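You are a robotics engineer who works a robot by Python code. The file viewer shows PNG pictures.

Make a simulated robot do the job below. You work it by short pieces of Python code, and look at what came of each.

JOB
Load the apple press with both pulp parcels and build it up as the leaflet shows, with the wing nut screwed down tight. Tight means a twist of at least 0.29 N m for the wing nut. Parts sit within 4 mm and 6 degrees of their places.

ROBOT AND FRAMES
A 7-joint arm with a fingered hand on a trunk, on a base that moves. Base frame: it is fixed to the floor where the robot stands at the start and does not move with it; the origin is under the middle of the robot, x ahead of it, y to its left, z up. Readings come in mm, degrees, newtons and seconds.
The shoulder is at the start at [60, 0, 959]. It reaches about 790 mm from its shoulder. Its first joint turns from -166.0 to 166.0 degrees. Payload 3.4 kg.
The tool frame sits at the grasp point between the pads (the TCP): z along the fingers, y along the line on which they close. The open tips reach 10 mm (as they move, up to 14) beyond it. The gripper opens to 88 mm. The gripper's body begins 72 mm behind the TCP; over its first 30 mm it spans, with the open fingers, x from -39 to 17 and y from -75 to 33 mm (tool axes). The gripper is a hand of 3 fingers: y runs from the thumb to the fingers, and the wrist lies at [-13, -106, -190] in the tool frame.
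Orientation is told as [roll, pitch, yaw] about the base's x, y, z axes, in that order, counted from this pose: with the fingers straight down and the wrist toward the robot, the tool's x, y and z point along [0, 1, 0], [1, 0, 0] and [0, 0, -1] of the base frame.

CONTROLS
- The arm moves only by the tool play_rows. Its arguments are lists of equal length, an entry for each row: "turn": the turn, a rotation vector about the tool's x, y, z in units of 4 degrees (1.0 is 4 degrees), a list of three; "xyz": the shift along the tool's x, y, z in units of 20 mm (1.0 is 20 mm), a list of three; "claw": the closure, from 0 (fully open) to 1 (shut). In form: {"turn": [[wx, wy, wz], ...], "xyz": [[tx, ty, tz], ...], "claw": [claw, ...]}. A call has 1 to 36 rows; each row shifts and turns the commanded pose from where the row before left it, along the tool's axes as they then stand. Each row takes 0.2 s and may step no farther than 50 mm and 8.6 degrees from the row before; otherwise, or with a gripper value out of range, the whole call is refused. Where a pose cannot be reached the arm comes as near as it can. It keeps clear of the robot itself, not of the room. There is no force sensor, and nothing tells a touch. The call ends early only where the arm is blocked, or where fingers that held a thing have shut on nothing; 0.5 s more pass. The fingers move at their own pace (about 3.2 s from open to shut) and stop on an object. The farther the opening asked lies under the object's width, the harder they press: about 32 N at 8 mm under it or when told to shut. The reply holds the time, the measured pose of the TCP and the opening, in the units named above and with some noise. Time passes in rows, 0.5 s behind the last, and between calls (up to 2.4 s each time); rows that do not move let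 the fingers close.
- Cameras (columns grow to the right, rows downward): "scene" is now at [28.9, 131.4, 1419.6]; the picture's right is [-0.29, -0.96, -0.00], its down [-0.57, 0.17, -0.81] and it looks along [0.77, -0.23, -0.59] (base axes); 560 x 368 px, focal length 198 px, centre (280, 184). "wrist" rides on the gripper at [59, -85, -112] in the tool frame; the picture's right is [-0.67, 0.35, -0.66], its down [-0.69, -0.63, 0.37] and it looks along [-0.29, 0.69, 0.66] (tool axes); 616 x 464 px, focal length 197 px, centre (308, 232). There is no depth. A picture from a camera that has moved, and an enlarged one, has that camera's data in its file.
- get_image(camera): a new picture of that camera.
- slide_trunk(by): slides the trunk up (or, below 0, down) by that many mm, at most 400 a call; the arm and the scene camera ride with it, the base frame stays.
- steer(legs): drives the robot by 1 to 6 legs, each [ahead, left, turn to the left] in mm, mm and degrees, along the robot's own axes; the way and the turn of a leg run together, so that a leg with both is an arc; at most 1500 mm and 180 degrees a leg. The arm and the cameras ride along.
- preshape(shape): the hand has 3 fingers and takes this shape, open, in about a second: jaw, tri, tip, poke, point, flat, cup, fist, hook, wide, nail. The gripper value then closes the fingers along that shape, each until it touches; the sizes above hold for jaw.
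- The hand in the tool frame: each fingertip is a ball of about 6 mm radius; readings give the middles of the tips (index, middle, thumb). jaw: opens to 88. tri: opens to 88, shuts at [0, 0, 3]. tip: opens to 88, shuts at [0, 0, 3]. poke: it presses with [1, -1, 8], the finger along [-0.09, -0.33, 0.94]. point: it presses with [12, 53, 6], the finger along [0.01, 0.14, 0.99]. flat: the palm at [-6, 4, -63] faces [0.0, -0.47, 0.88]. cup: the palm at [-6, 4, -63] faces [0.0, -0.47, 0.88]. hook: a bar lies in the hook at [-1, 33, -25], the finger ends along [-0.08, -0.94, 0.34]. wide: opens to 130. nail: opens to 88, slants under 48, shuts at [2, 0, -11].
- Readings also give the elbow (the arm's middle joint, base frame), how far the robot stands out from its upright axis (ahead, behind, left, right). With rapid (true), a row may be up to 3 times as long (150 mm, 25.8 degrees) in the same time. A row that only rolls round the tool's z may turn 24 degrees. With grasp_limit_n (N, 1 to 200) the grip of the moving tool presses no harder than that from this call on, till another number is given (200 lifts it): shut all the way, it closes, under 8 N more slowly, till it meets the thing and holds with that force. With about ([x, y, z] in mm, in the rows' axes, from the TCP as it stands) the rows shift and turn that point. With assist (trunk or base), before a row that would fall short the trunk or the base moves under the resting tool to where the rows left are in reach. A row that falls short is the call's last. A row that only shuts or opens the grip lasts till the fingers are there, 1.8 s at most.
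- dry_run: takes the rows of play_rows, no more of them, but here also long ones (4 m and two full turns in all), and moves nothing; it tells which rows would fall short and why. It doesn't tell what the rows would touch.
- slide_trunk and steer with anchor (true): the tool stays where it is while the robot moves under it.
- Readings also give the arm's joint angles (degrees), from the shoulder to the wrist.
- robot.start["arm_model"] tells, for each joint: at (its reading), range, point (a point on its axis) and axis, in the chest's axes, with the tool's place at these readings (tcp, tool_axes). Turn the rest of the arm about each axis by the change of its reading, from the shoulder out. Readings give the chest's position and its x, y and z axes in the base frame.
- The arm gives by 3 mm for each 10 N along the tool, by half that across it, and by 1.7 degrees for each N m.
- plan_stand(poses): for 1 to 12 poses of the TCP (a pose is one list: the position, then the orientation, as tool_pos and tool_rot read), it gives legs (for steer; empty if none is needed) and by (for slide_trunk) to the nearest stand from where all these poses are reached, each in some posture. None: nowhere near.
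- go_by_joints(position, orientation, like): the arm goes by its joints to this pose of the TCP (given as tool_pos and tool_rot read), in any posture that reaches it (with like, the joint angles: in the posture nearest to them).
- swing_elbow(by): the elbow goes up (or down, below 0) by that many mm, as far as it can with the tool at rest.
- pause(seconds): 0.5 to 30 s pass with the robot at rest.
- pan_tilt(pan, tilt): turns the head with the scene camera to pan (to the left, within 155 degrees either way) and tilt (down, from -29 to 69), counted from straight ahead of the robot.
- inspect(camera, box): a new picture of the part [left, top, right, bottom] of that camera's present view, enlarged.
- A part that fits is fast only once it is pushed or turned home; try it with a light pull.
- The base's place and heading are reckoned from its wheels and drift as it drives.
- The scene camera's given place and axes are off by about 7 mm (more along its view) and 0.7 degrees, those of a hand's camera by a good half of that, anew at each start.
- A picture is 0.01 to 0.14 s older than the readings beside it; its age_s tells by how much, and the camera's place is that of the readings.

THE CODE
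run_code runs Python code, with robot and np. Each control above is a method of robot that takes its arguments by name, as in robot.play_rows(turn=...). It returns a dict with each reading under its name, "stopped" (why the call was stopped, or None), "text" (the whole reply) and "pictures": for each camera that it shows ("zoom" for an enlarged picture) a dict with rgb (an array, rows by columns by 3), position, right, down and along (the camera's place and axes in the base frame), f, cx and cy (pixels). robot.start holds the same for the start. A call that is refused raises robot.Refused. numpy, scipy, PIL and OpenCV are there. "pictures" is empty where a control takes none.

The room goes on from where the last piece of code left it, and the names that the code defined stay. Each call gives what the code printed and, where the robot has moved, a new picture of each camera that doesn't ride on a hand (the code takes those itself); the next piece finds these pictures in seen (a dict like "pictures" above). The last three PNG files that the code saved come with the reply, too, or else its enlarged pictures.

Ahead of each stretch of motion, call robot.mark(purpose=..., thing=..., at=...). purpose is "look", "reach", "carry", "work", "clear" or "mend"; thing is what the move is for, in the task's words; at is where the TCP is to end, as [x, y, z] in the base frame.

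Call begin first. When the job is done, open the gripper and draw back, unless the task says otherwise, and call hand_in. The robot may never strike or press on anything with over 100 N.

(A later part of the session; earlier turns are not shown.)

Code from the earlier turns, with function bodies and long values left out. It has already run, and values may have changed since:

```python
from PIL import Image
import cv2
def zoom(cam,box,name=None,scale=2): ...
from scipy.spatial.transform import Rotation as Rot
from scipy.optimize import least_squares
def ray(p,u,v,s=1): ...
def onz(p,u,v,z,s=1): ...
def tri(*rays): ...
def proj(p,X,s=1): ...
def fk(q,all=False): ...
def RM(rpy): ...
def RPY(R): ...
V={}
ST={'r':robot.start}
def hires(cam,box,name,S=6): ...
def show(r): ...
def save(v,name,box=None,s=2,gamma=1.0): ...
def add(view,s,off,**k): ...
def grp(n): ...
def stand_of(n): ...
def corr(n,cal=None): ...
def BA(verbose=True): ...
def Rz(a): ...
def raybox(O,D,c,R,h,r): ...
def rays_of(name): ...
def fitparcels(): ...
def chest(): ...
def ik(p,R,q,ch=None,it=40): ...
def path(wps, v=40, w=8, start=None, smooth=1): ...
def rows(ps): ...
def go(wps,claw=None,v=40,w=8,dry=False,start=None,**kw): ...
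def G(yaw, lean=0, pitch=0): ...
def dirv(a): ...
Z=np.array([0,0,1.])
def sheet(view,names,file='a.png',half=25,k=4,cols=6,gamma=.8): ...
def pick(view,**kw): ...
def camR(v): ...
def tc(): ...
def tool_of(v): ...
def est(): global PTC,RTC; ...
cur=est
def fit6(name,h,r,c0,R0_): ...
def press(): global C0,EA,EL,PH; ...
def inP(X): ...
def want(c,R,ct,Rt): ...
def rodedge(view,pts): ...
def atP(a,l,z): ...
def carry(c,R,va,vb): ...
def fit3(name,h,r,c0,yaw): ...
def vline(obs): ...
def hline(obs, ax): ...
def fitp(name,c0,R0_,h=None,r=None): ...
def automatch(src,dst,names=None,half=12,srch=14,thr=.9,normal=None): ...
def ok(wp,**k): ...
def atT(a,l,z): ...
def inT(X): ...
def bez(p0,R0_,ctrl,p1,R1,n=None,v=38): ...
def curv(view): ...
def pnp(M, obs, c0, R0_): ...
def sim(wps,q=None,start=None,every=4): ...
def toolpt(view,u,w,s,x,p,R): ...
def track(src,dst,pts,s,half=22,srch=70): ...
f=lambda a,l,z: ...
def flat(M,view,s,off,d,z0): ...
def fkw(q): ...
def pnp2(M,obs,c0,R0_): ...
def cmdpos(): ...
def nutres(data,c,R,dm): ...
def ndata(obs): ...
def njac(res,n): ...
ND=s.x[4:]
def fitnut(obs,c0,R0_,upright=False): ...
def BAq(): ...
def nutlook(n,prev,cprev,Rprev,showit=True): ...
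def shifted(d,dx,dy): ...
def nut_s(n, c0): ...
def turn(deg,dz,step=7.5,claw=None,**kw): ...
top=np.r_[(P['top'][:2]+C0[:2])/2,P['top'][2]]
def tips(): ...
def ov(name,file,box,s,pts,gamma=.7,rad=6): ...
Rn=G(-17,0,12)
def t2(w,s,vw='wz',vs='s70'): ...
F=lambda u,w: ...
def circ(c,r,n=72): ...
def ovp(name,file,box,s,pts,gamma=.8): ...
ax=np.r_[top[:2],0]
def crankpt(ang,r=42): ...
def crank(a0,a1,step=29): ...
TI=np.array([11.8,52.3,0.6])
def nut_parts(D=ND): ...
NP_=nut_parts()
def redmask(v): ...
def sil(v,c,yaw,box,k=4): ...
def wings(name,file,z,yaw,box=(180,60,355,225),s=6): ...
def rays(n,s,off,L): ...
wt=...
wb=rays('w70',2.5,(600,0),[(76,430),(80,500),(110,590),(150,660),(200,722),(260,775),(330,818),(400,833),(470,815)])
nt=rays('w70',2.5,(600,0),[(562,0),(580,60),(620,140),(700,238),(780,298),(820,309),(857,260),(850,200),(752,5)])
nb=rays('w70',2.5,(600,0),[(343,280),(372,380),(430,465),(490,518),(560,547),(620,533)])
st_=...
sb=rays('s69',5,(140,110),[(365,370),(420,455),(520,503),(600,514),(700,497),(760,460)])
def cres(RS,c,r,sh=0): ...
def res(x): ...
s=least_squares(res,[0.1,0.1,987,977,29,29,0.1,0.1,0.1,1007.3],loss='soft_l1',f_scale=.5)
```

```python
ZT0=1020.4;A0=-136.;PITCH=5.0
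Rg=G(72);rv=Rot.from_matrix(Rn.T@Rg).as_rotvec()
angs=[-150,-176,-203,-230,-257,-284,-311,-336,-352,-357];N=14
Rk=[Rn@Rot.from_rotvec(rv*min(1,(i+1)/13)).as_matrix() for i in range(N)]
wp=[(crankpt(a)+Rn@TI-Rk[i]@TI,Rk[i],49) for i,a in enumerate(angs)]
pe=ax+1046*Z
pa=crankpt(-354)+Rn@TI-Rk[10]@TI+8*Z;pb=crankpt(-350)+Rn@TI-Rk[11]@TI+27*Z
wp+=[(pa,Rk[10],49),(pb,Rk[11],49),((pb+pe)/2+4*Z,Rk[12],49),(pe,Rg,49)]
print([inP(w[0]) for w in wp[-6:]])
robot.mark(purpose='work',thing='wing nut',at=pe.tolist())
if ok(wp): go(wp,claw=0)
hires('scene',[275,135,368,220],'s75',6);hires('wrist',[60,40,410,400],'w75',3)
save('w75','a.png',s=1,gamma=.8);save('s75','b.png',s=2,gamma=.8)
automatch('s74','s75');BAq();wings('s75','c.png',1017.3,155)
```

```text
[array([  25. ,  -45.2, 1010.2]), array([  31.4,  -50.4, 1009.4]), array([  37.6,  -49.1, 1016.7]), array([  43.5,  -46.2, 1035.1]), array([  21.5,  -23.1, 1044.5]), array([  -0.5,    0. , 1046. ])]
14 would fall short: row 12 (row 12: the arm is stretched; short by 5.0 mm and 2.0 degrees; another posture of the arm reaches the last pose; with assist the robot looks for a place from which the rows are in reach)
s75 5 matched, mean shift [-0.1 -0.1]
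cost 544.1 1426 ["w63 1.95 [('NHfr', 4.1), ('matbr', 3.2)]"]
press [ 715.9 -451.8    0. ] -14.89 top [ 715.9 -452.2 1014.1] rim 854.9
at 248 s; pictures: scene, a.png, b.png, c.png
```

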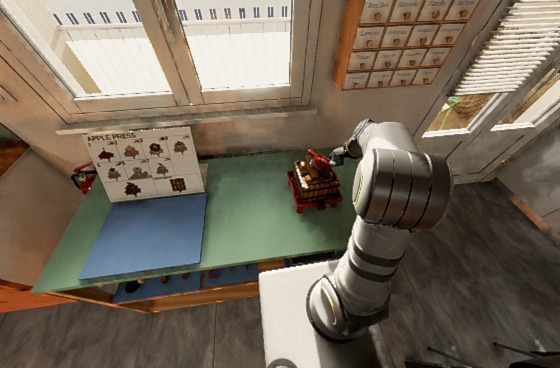

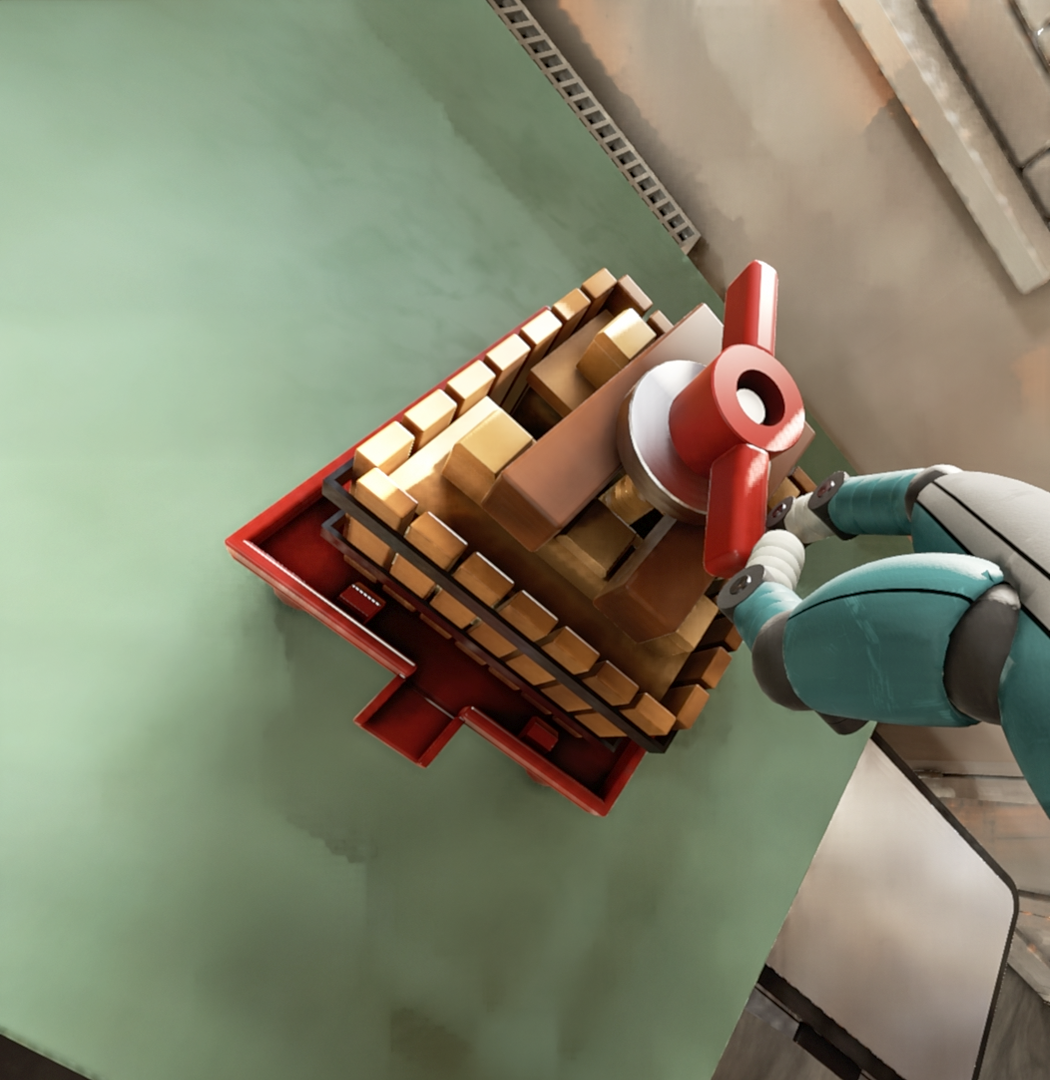

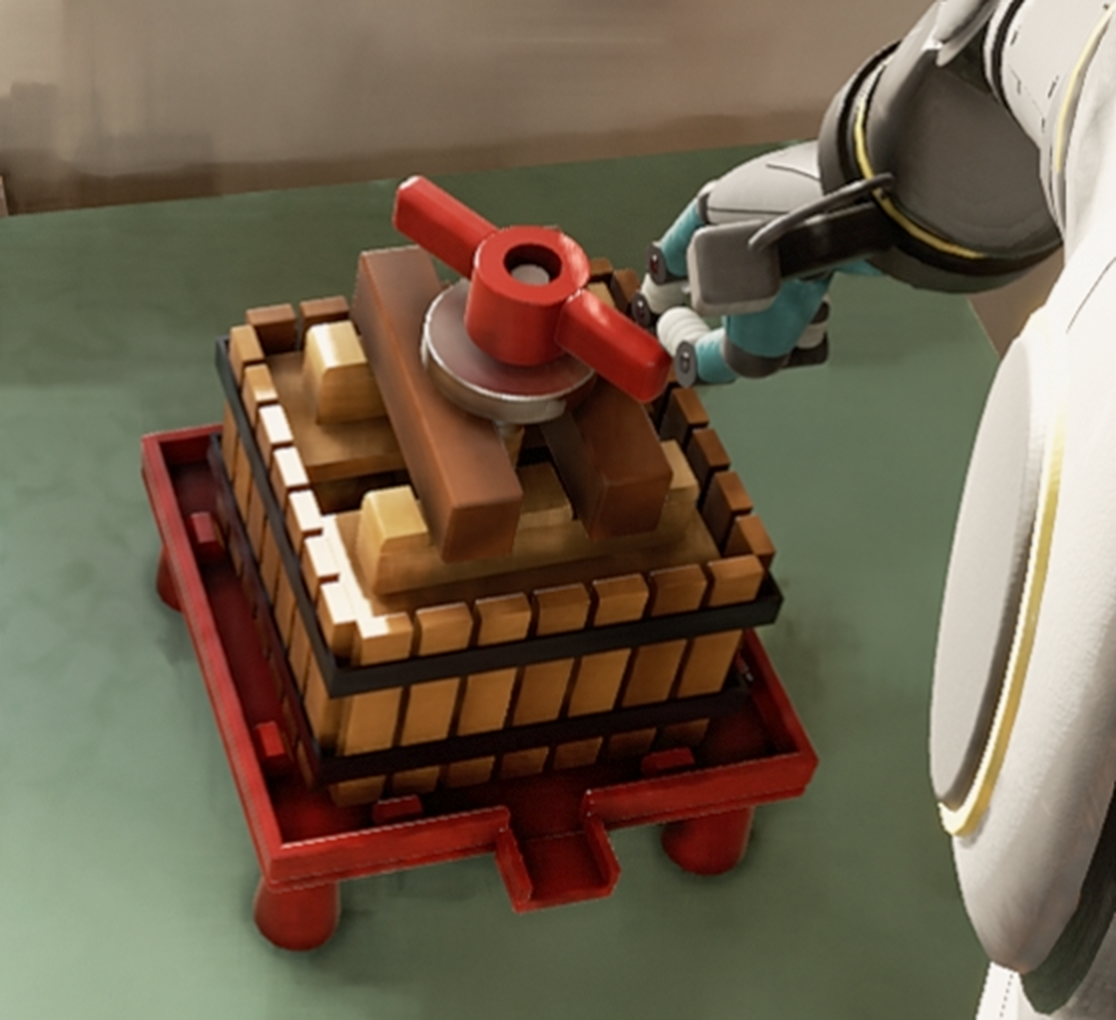

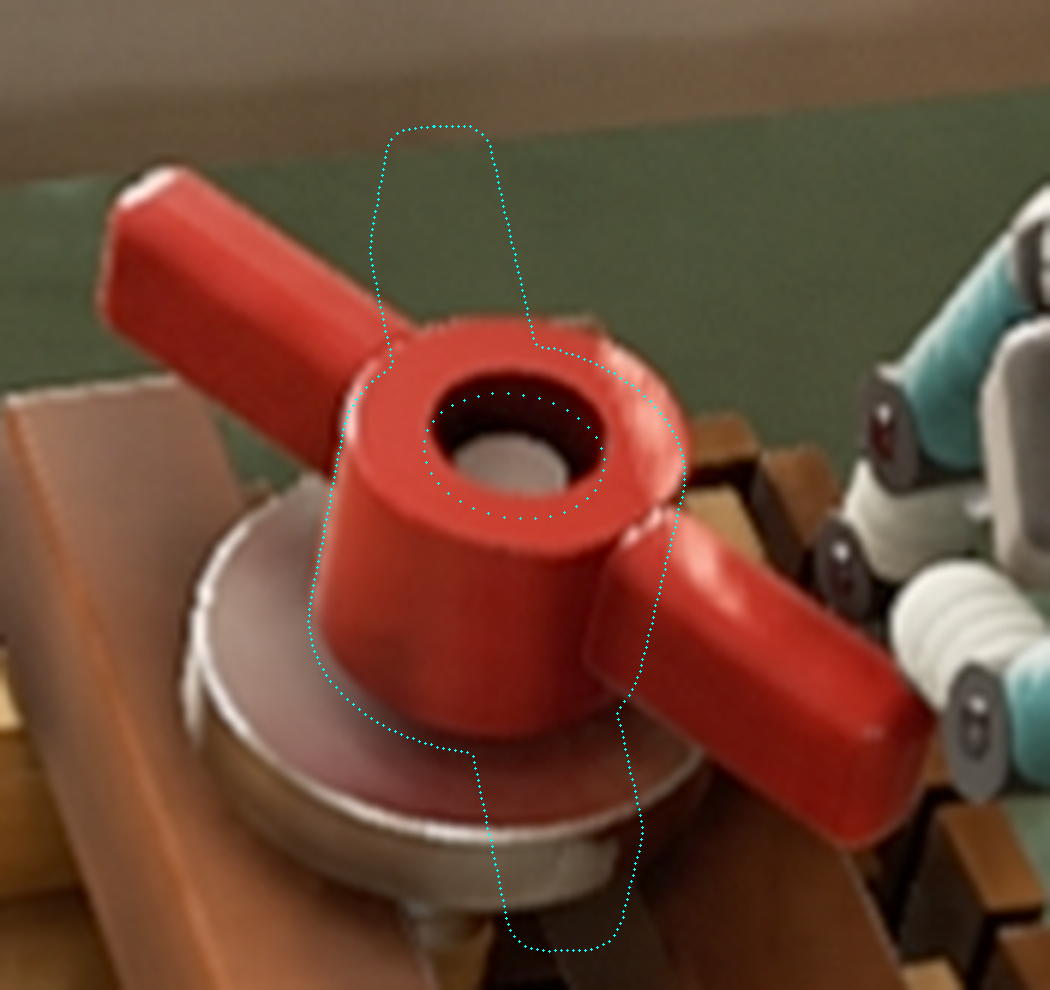

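```python
fr=list(np.linspace(.03,.42,10))+[.5,.585,.67,.755,.84,.925,1]
Rk=[Rn@Rot.from_rotvec(rv*k).as_matrix() for k in fr]
wp=[(crankpt(a)+Rn@TI-Rk[i]@TI,Rk[i],49) for i,a in enumerate(angs)]
pa=crankpt(-354)+Rn@TI-Rk[10]@TI+9*Z;pb=crankpt(-350)+Rn@TI-Rk[11]@TI+28*Z
wp+=[(pa,Rk[10],49),(pb,Rk[11],49)]+[(pb+(pe-pb)*k+4*np.sin(np.pi*k)*Z,Rk[12+i],49) for i,k in enumerate((.15,.4,.65,.87,1))]
print([inP(w[0]) for w in wp[-8:]])
robot.mark(purpose='work',thing='wing nut',at=pe.tolist())
if ok(wp):
    go(wp,claw=0)
    hires('scene',[275,135,368,220],'s76',6);hires('wrist',[60,40,410,400],'w76',3)
    save('w76','a.png',s=1,gamma=.8);save('s76','b.png',s=2,gamma=.8)
    automatch('s74','s76');BAq();wings('s76','c.png',1017.3,155)
```

```text
[array([   6.1,  -37.6, 1013.4]), array([  11. ,  -39.5, 1021.4]), array([  16.6,  -40.3, 1039.5]), array([  14. ,  -34.2, 1042.3]), array([   9.8,  -24.2, 1045.9]), array([   5.5,  -14.1, 1047.3]), array([   1.7,   -5.2, 1046.7]), array([  -0.5,    0. , 1046. ])]
17 every row is in reach
stopped: None | t 251.8 pos [715.9, -450.4, 1043.5] rot [0.0, 0.3, 72.0] w 80.8 
 q [15.5, 45.1, -10.7, 57.8, 40.7, 94.1, -117.0] base [239.3, -211.8, -17.7] chest [235.7, -210.4, 1107.5] tips [[11.0, 52.6, -0.1], [-8.1, -6.0, -47.8], [14.7, 25.7, -23.4]]
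err [ 0.7  1.6 -2.4] [-0.3  0.1  0.1]
s76 5 matched, mean shift [-0.1  0. ]
cost 546.2 1436 ["w63 1.95 [('NHfr', 4.1), ('matbr', 3.2)]"]
press [ 715.9 -451.8    0. ] -14.89 top [ 715.9 -452.2 1014.1] rim 855.0
at 252 s; pictures: scene, a.png, b.png, c.png
```

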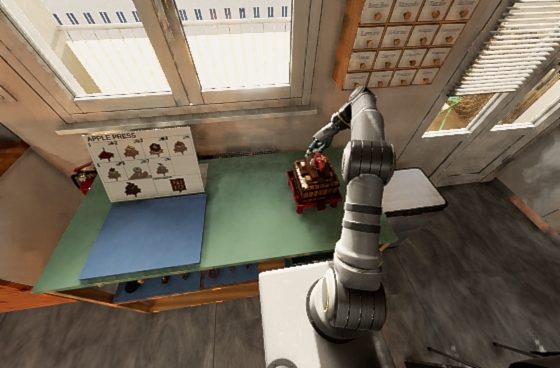

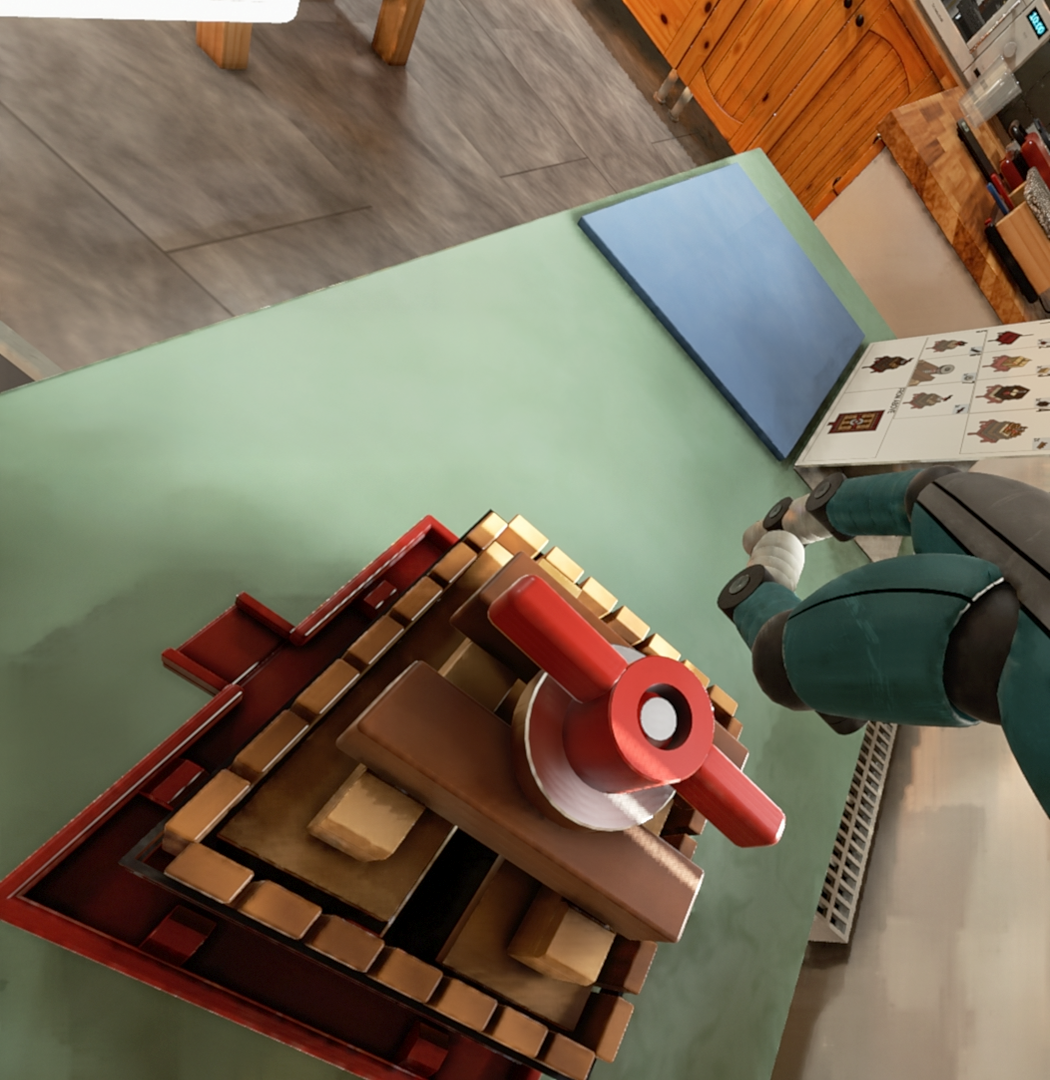

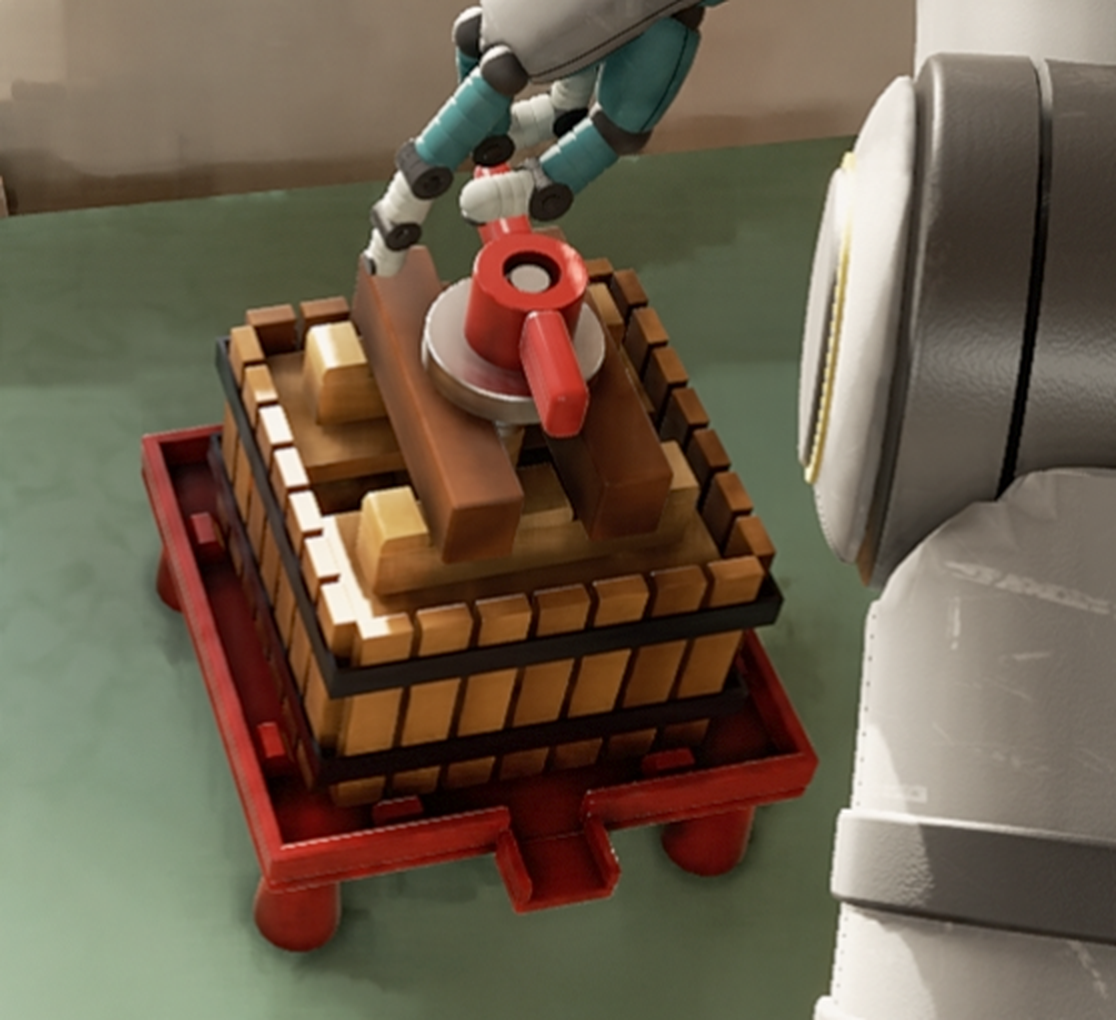

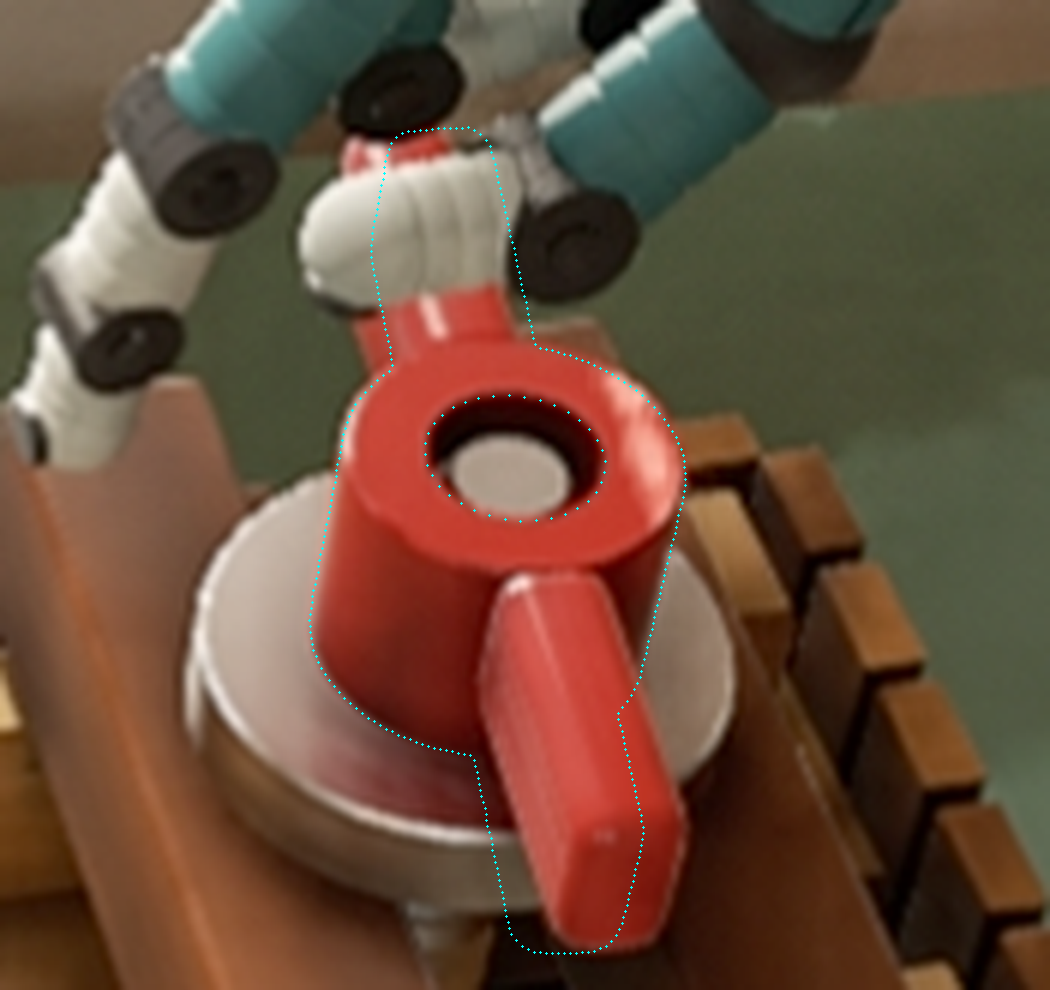

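```python
Rg=G(76);pg=ax+1008.5*Z-Rg@np.array([-1.8,0,0])
robot.mark(purpose='reach',thing='wing nut',at=pg.tolist())
show(robot.preshape(shape='jaw'));ST['claw']=0
p,R=cur();pc=cmdpos();print(inP(p),inP(pc))
wp=[(pg+22*Z,G(74.5)),(pg+9*Z,Rg),(pg+2*Z,Rg),(pg,Rg)]
st0=((p+pc)/2,R)
if ok(wp,start=st0):
    go(wp,claw=[.15,.3,.42,.45],start=st0,grasp_limit_n=20)
    print(inP(cur()[0]),inP(cmdpos()),inP(pg))
    hires('scene',[275,135,368,220],'s77',6);hires('wrist',[60,40,410,400],'w77',3)
    save('w77','a.png',s=1,gamma=.8);wings('s77','c.png',1017.4,160)
```

```text
stopped: None | t 252.7 pos [716.0, -450.4, 1043.4] rot [0.0, 0.3, 71.9] w 79.7 
 q [15.5, 45.1, -10.7, 57.8, 40.8, 94.1, -116.9] base [239.3, -211.8, -17.7] chest [235.8, -210.5, 1107.5] tips [[5.0, 50.1, 2.4], [-8.7, 43.4, 3.5], [0.7, -47.3, 2.3]]
[  -0.1    1.7 1043.5] [   0.6    2.  1044.8]
4 every row is in reach
stopped: None | t 254.3 pos [713.9, -450.5, 1009.0] rot [-0.1, 0.1, 76.1] w 46.4 
 q [14.4, 48.5, -12.7, 58.9, 41.6, 93.2, -123.3] base [239.3, -211.8, -17.7] chest [235.8, -210.4, 1106.9] tips [[5.8, 28.5, 4.0], [-8.9, 30.4, 3.1], [-0.8, -28.1, 3.2]]
err [-0.1  0.9  0.4] [-0.1 -0.1  0.1]
[  -2.6    0.8 1008.9] [  -1.7   -1.  1009.1] [  -2.3   -0.  1008.5]
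at 254 s; pictures: scene, a.png, c.png
```

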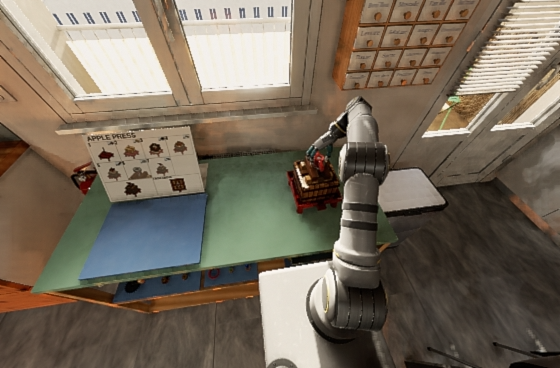

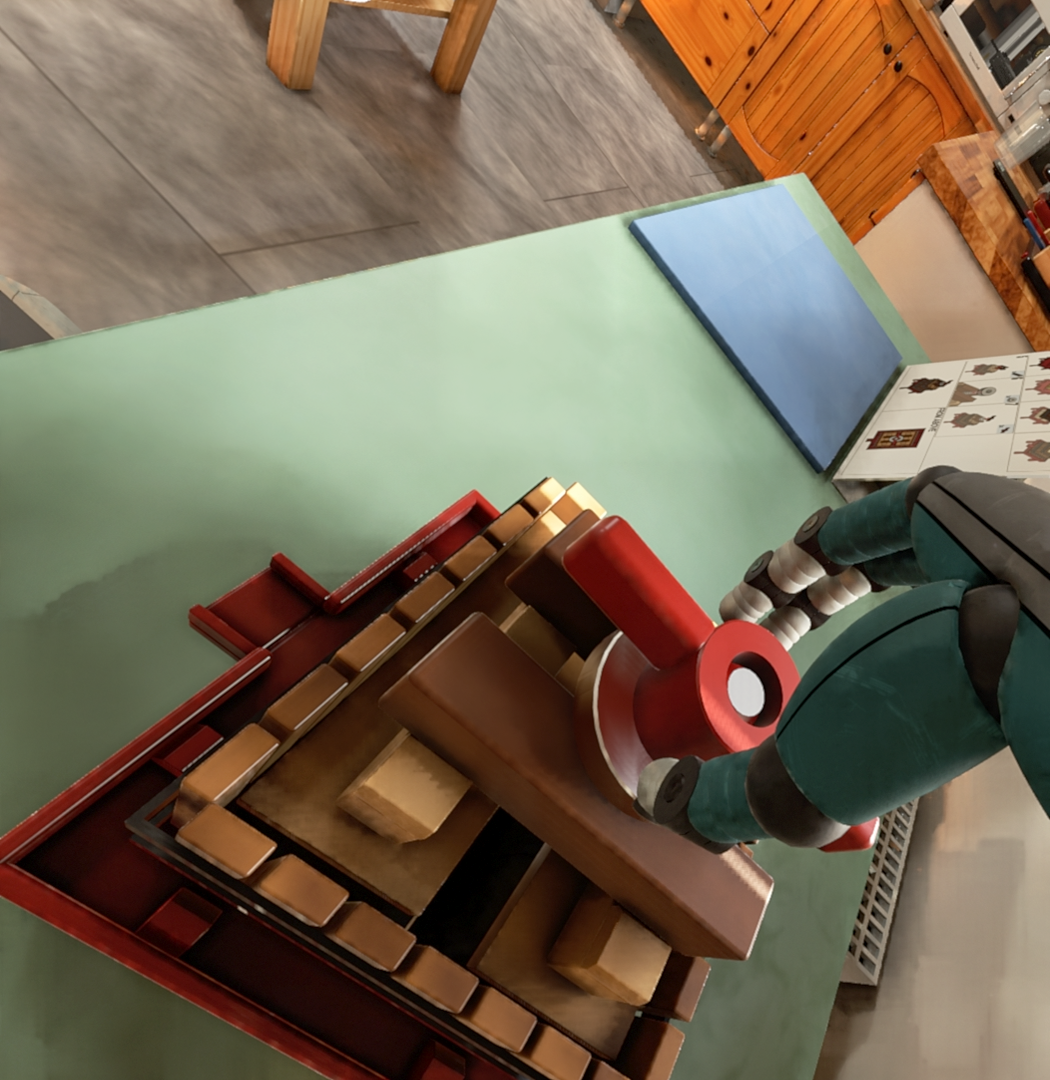

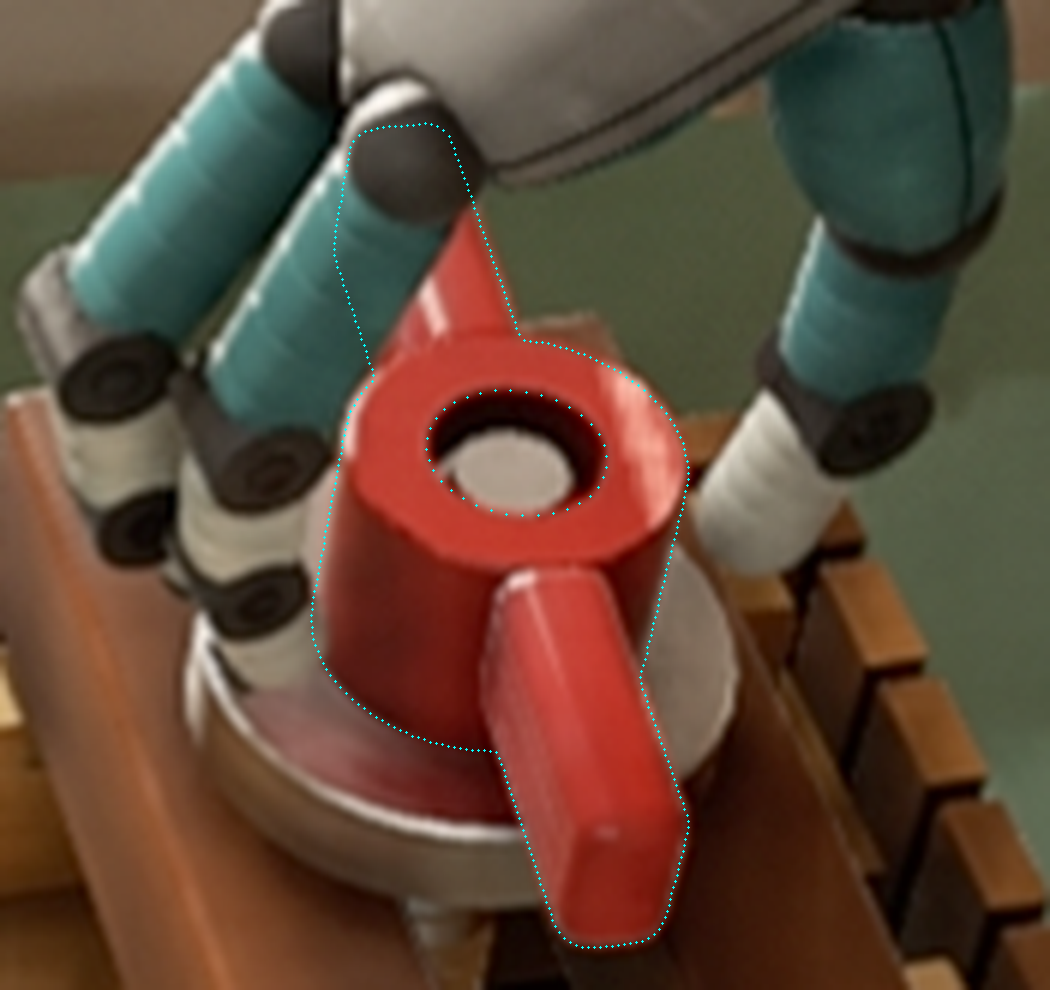

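```python
robot.mark(purpose='work',thing='wing nut',at=pg.tolist())
show(robot.play_rows(turn=[[0,0,0]],xyz=[[0,0,0]],claw=[1],grasp_limit_n=20));ST['claw']=1
hires('wrist',[60,40,410,400],'w78',3)
def yaw(): R=cur()[1];return np.degrees(np.arctan2(R[1,1],R[0,1]))
print('yaw',yaw());CY=yaw()
turn(-60,-60/72,claw=1);CY-=60
print('yaw',yaw(),'cmd',CY,inP(cur()[0]))
hires('scene',[275,135,368,220],'s79',6);hires('wrist',[60,40,410,400],'w79',3)
save('w78','b.png',box=(500,450,950,900),s=2,gamma=.8);save('w79','a.png',box=(500,450,950,900),s=2,gamma=.8);wings('s79','c.png',1016.6,100,box=(140,60,400,300),s=4)
```

```text
stopped: None | t 255.9 pos [712.7, -452.1, 1008.2] rot [0.0, 0.1, 76.1] w 27.6 
 q [14.4, 48.6, -12.6, 58.9, 41.6, 93.3, -123.3] base [239.3, -211.8, -17.7] chest [235.6, -210.2, 1106.8] tips [[4.8, 20.6, 3.5], [-9.3, 21.0, 2.5], [1.5, -20.9, 2.1]]
yaw 76.09158843385747
8 every row is in reach
stopped: None | t 258.1 pos [714.1, -445.3, 1007.1] rot [0.6, -0.2, 17.2] w 24.8 
 q [6.3, 24.8, -18.3, 98.0, 53.9, 49.7, -89.7] base [239.3, -211.8, -17.7] chest [233.5, -209.2, 1108.3] tips [[6.1, 15.8, 2.2], [-9.3, 21.0, 2.5], [-5.0, -20.9, 1.8]]
err [-1.   4.  -0.1] [ 0.6 -0.   1.1]
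yaw 17.19787543261218 cmd 16.091588433857467 [  -3.9    6.  1007.2]
at 258 s; pictures: scene, b.png, a.png, c.png
```

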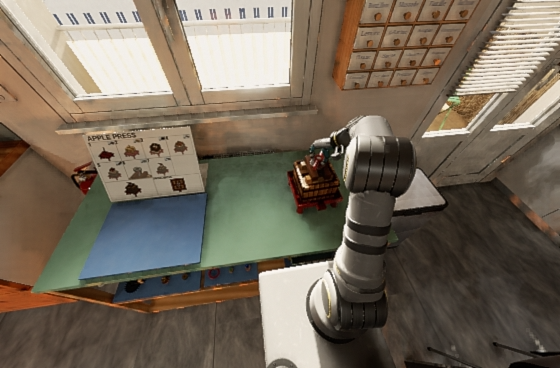

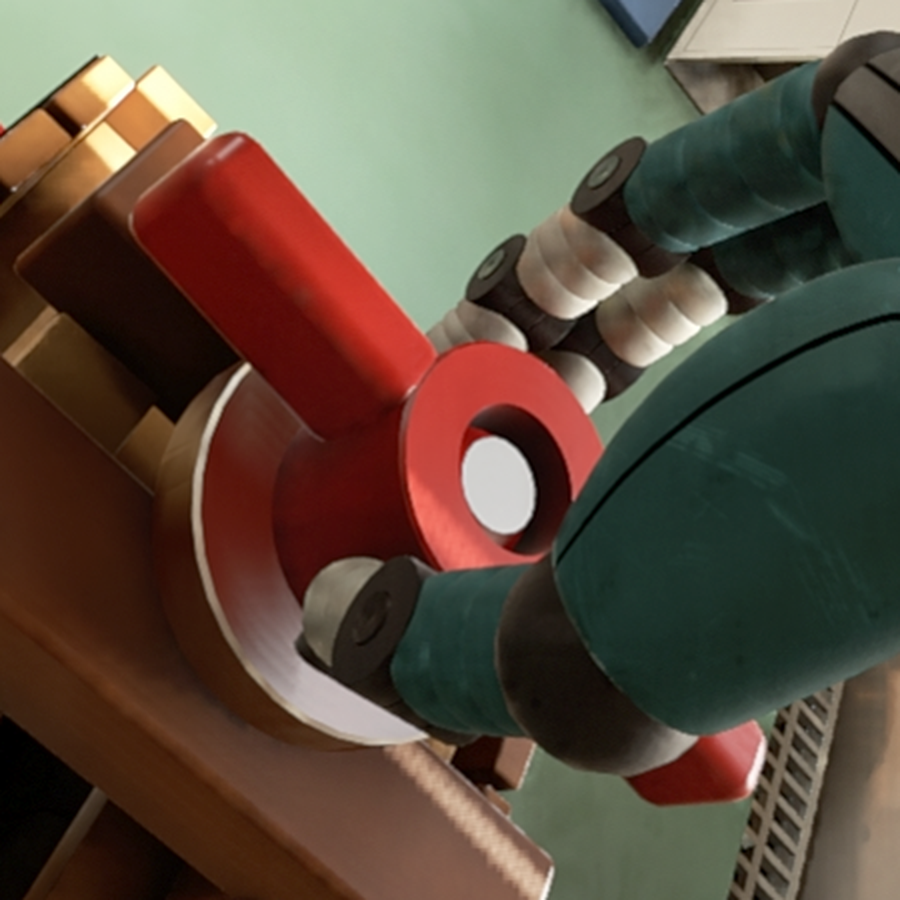

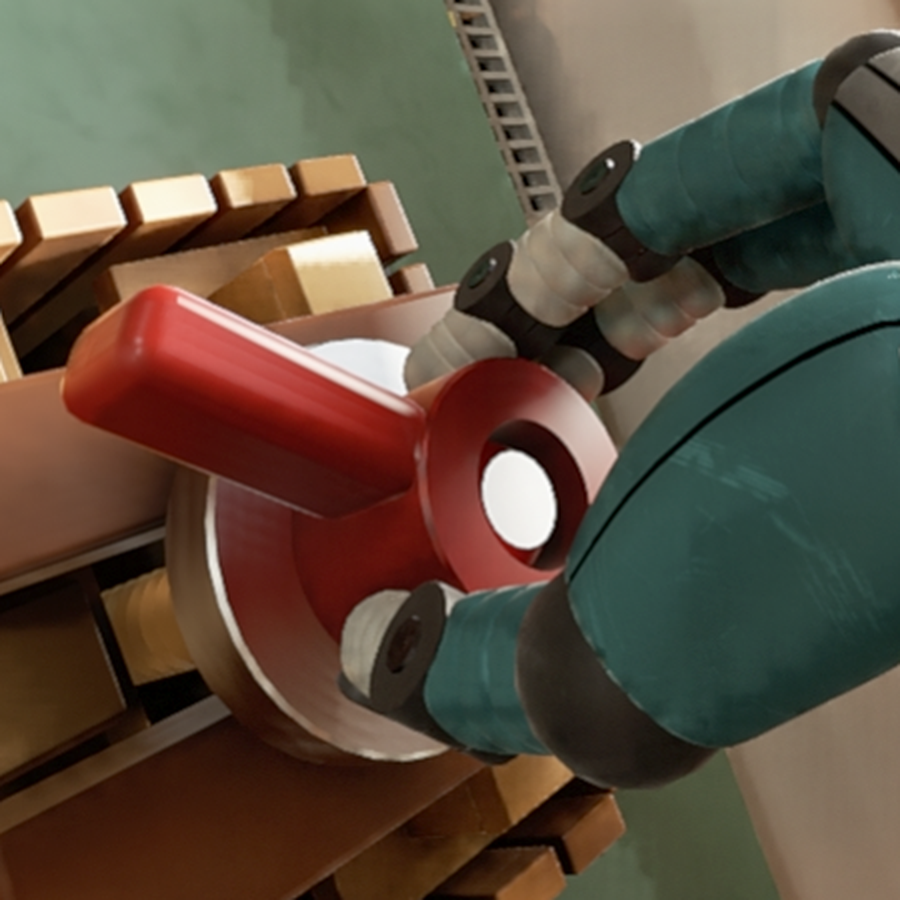

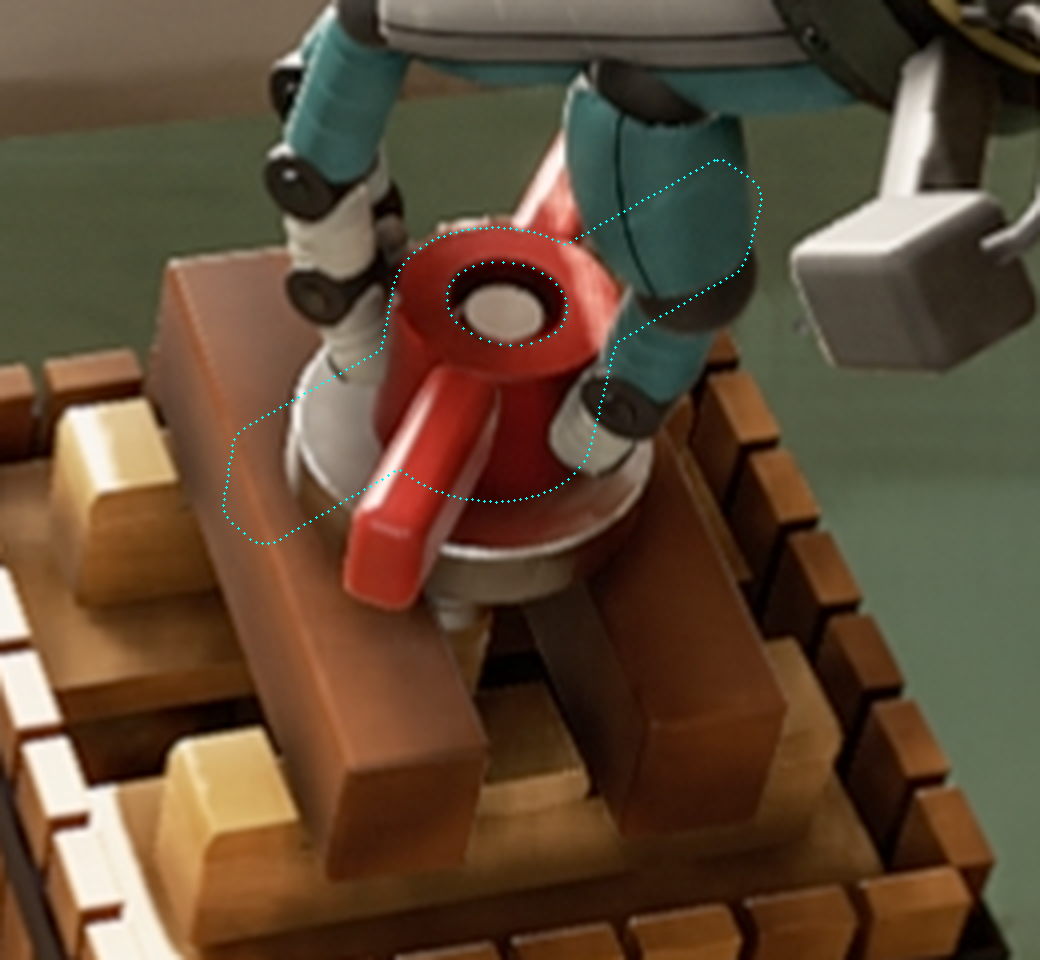

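```python
automatch('s76','s79');BAq()
TP2=dict(tray_bl=(74,220),tray_fl=(137,438),tray_fr=(405,381),foot=(148,470),spout=(260,452),hoop_fl=(167,340),nb_tooth=(190,254),fb_tooth=(160,174),Lblk=(228,254),Lblk_far=(183,128),Rblk=(333,238))
track('s76','s79',TP2,1,half=10,srch=12)
wings('s79','c.png',1017.0,127,box=(180,60,355,235),s=6)
print(robot.dry_run(turn=[[0,0,0]],xyz=[[0,0,0]],claw=[1])['text'])
```

```text
s79 5 matched, mean shift [-0.  0.]
cost 548.2 1446 ["w63 1.95 [('NHfr', 4.1), ('matbr', 3.2)]"]
press [ 715.9 -451.8    0. ] -14.89 top [ 715.9 -452.2 1014.1] rim 855.0
[('tray_bl', 1, -1, 0.99), ('tray_fl', 1, -1, 0.97), ('tray_fr', 1, -1, 0.99), ('foot', 1, -1, 0.99), ('spout', 1, -1, 0.99), ('hoop_fl', 1, -2, 0.98), ('nb_tooth', 1, -1, 0.99), ('fb_tooth', 1, -1, 1.0), ('Lblk', 0, -1, 0.99), ('Lblk_far', 0, 10, 0.69), ('Rblk', 0, -1, 0.94)]
every row is in reach
fingertips at the last pose, as now bent (base frame): [[730.0, -440.0, 1005.0], [738.0, -453.0, 1005.0], [697.0, -460.0, 1006.0]]
at 258 s; pictures: scene, c.png
```

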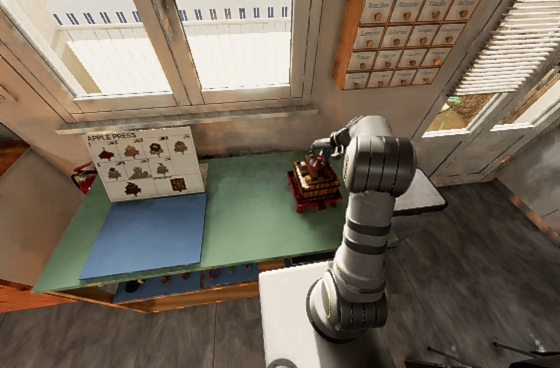

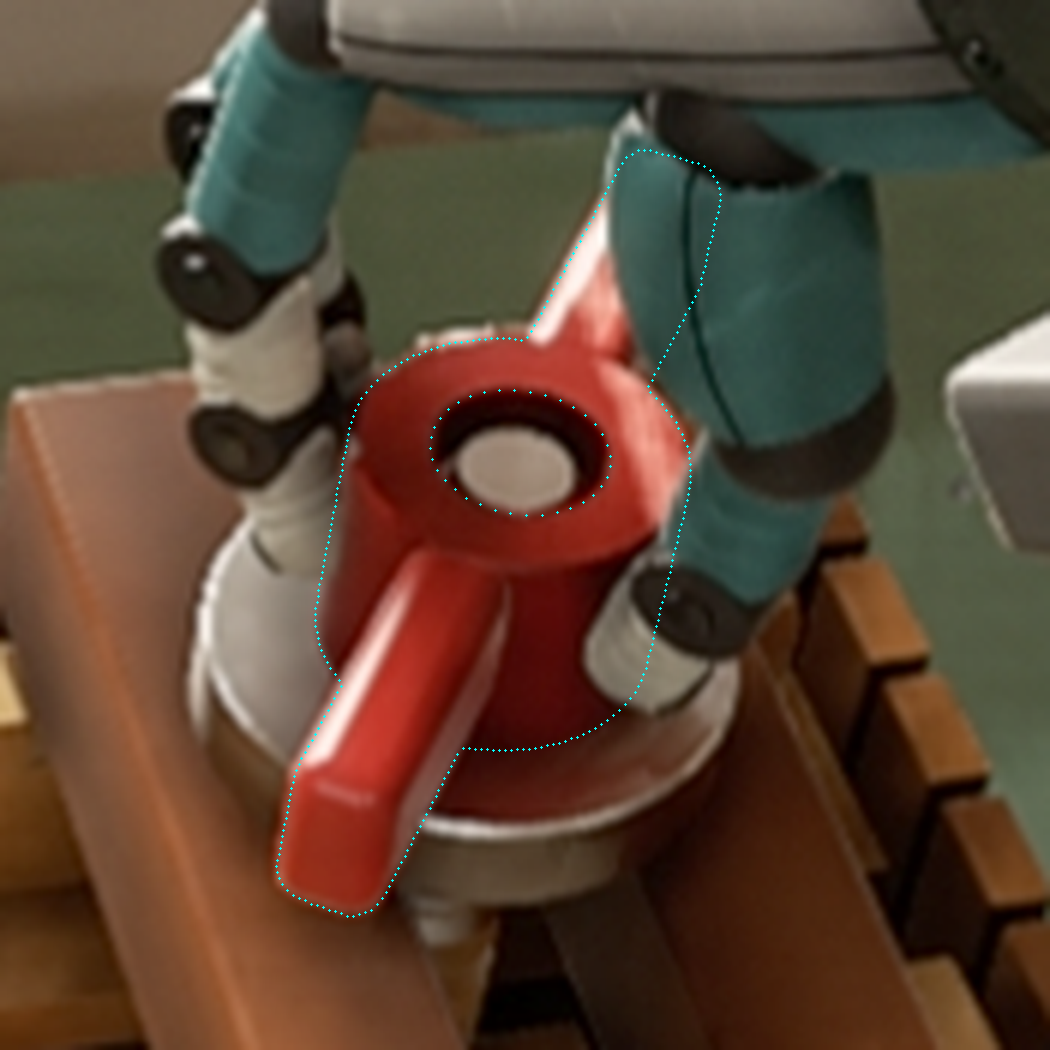

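```python
robot.mark(purpose='work',thing='wing nut',at=pg.tolist())
q0=np.array(ST['r']['joint angles'])
show(robot.play_rows(turn=[[0,0,0]],xyz=[[0,0,0]],claw=[.21]));ST['claw']=.21
print('yaw',yaw(),'cmd',CY,inP(cur()[0]),inP(cmdpos()),'dq',np.array(ST['r']['joint angles'])-q0)
hires('scene',[275,135,368,220],'s80',6);hires('wrist',[60,40,410,400],'w80',3)
automatch('s79','s80');BAq()
save('w80','a.png',s=1,gamma=.8);wings('s80','c.png',1017.0,127,box=(180,60,355,235),s=6)
```

```text
stopped: None | t 259.7 pos [715.5, -449.6, 1007.8] rot [0.3, -0.2, 16.3] w 69.3 
 q [6.2, 24.7, -18.5, 97.9, 54.0, 49.1, -89.1] base [239.3, -211.8, -17.7] chest [235.9, -210.8, 1106.2] tips [[4.7, 41.5, 2.6], [-8.1, 40.4, 2.3], [0.4, -41.9, 1.6]]
yaw 16.329933455213713 cmd 16.091588433857467 [  -1.4    2.2 1008.3] [  -0.4    1.6 1007.5] dq [-0.1 -0.1 -0.2 -0.1  0.1 -0.6  0.6]
s80 5 matched, mean shift [-0.1 -0. ]
cost 550.3 1456 ["w63 1.95 [('NHfr', 4.1), ('matbr', 3.2)]"]
press [ 715.9 -451.8    0. ] -14.89 top [ 715.9 -452.2 1014.1] rim 855.0
at 260 s; pictures: scene, a.png, c.png
```

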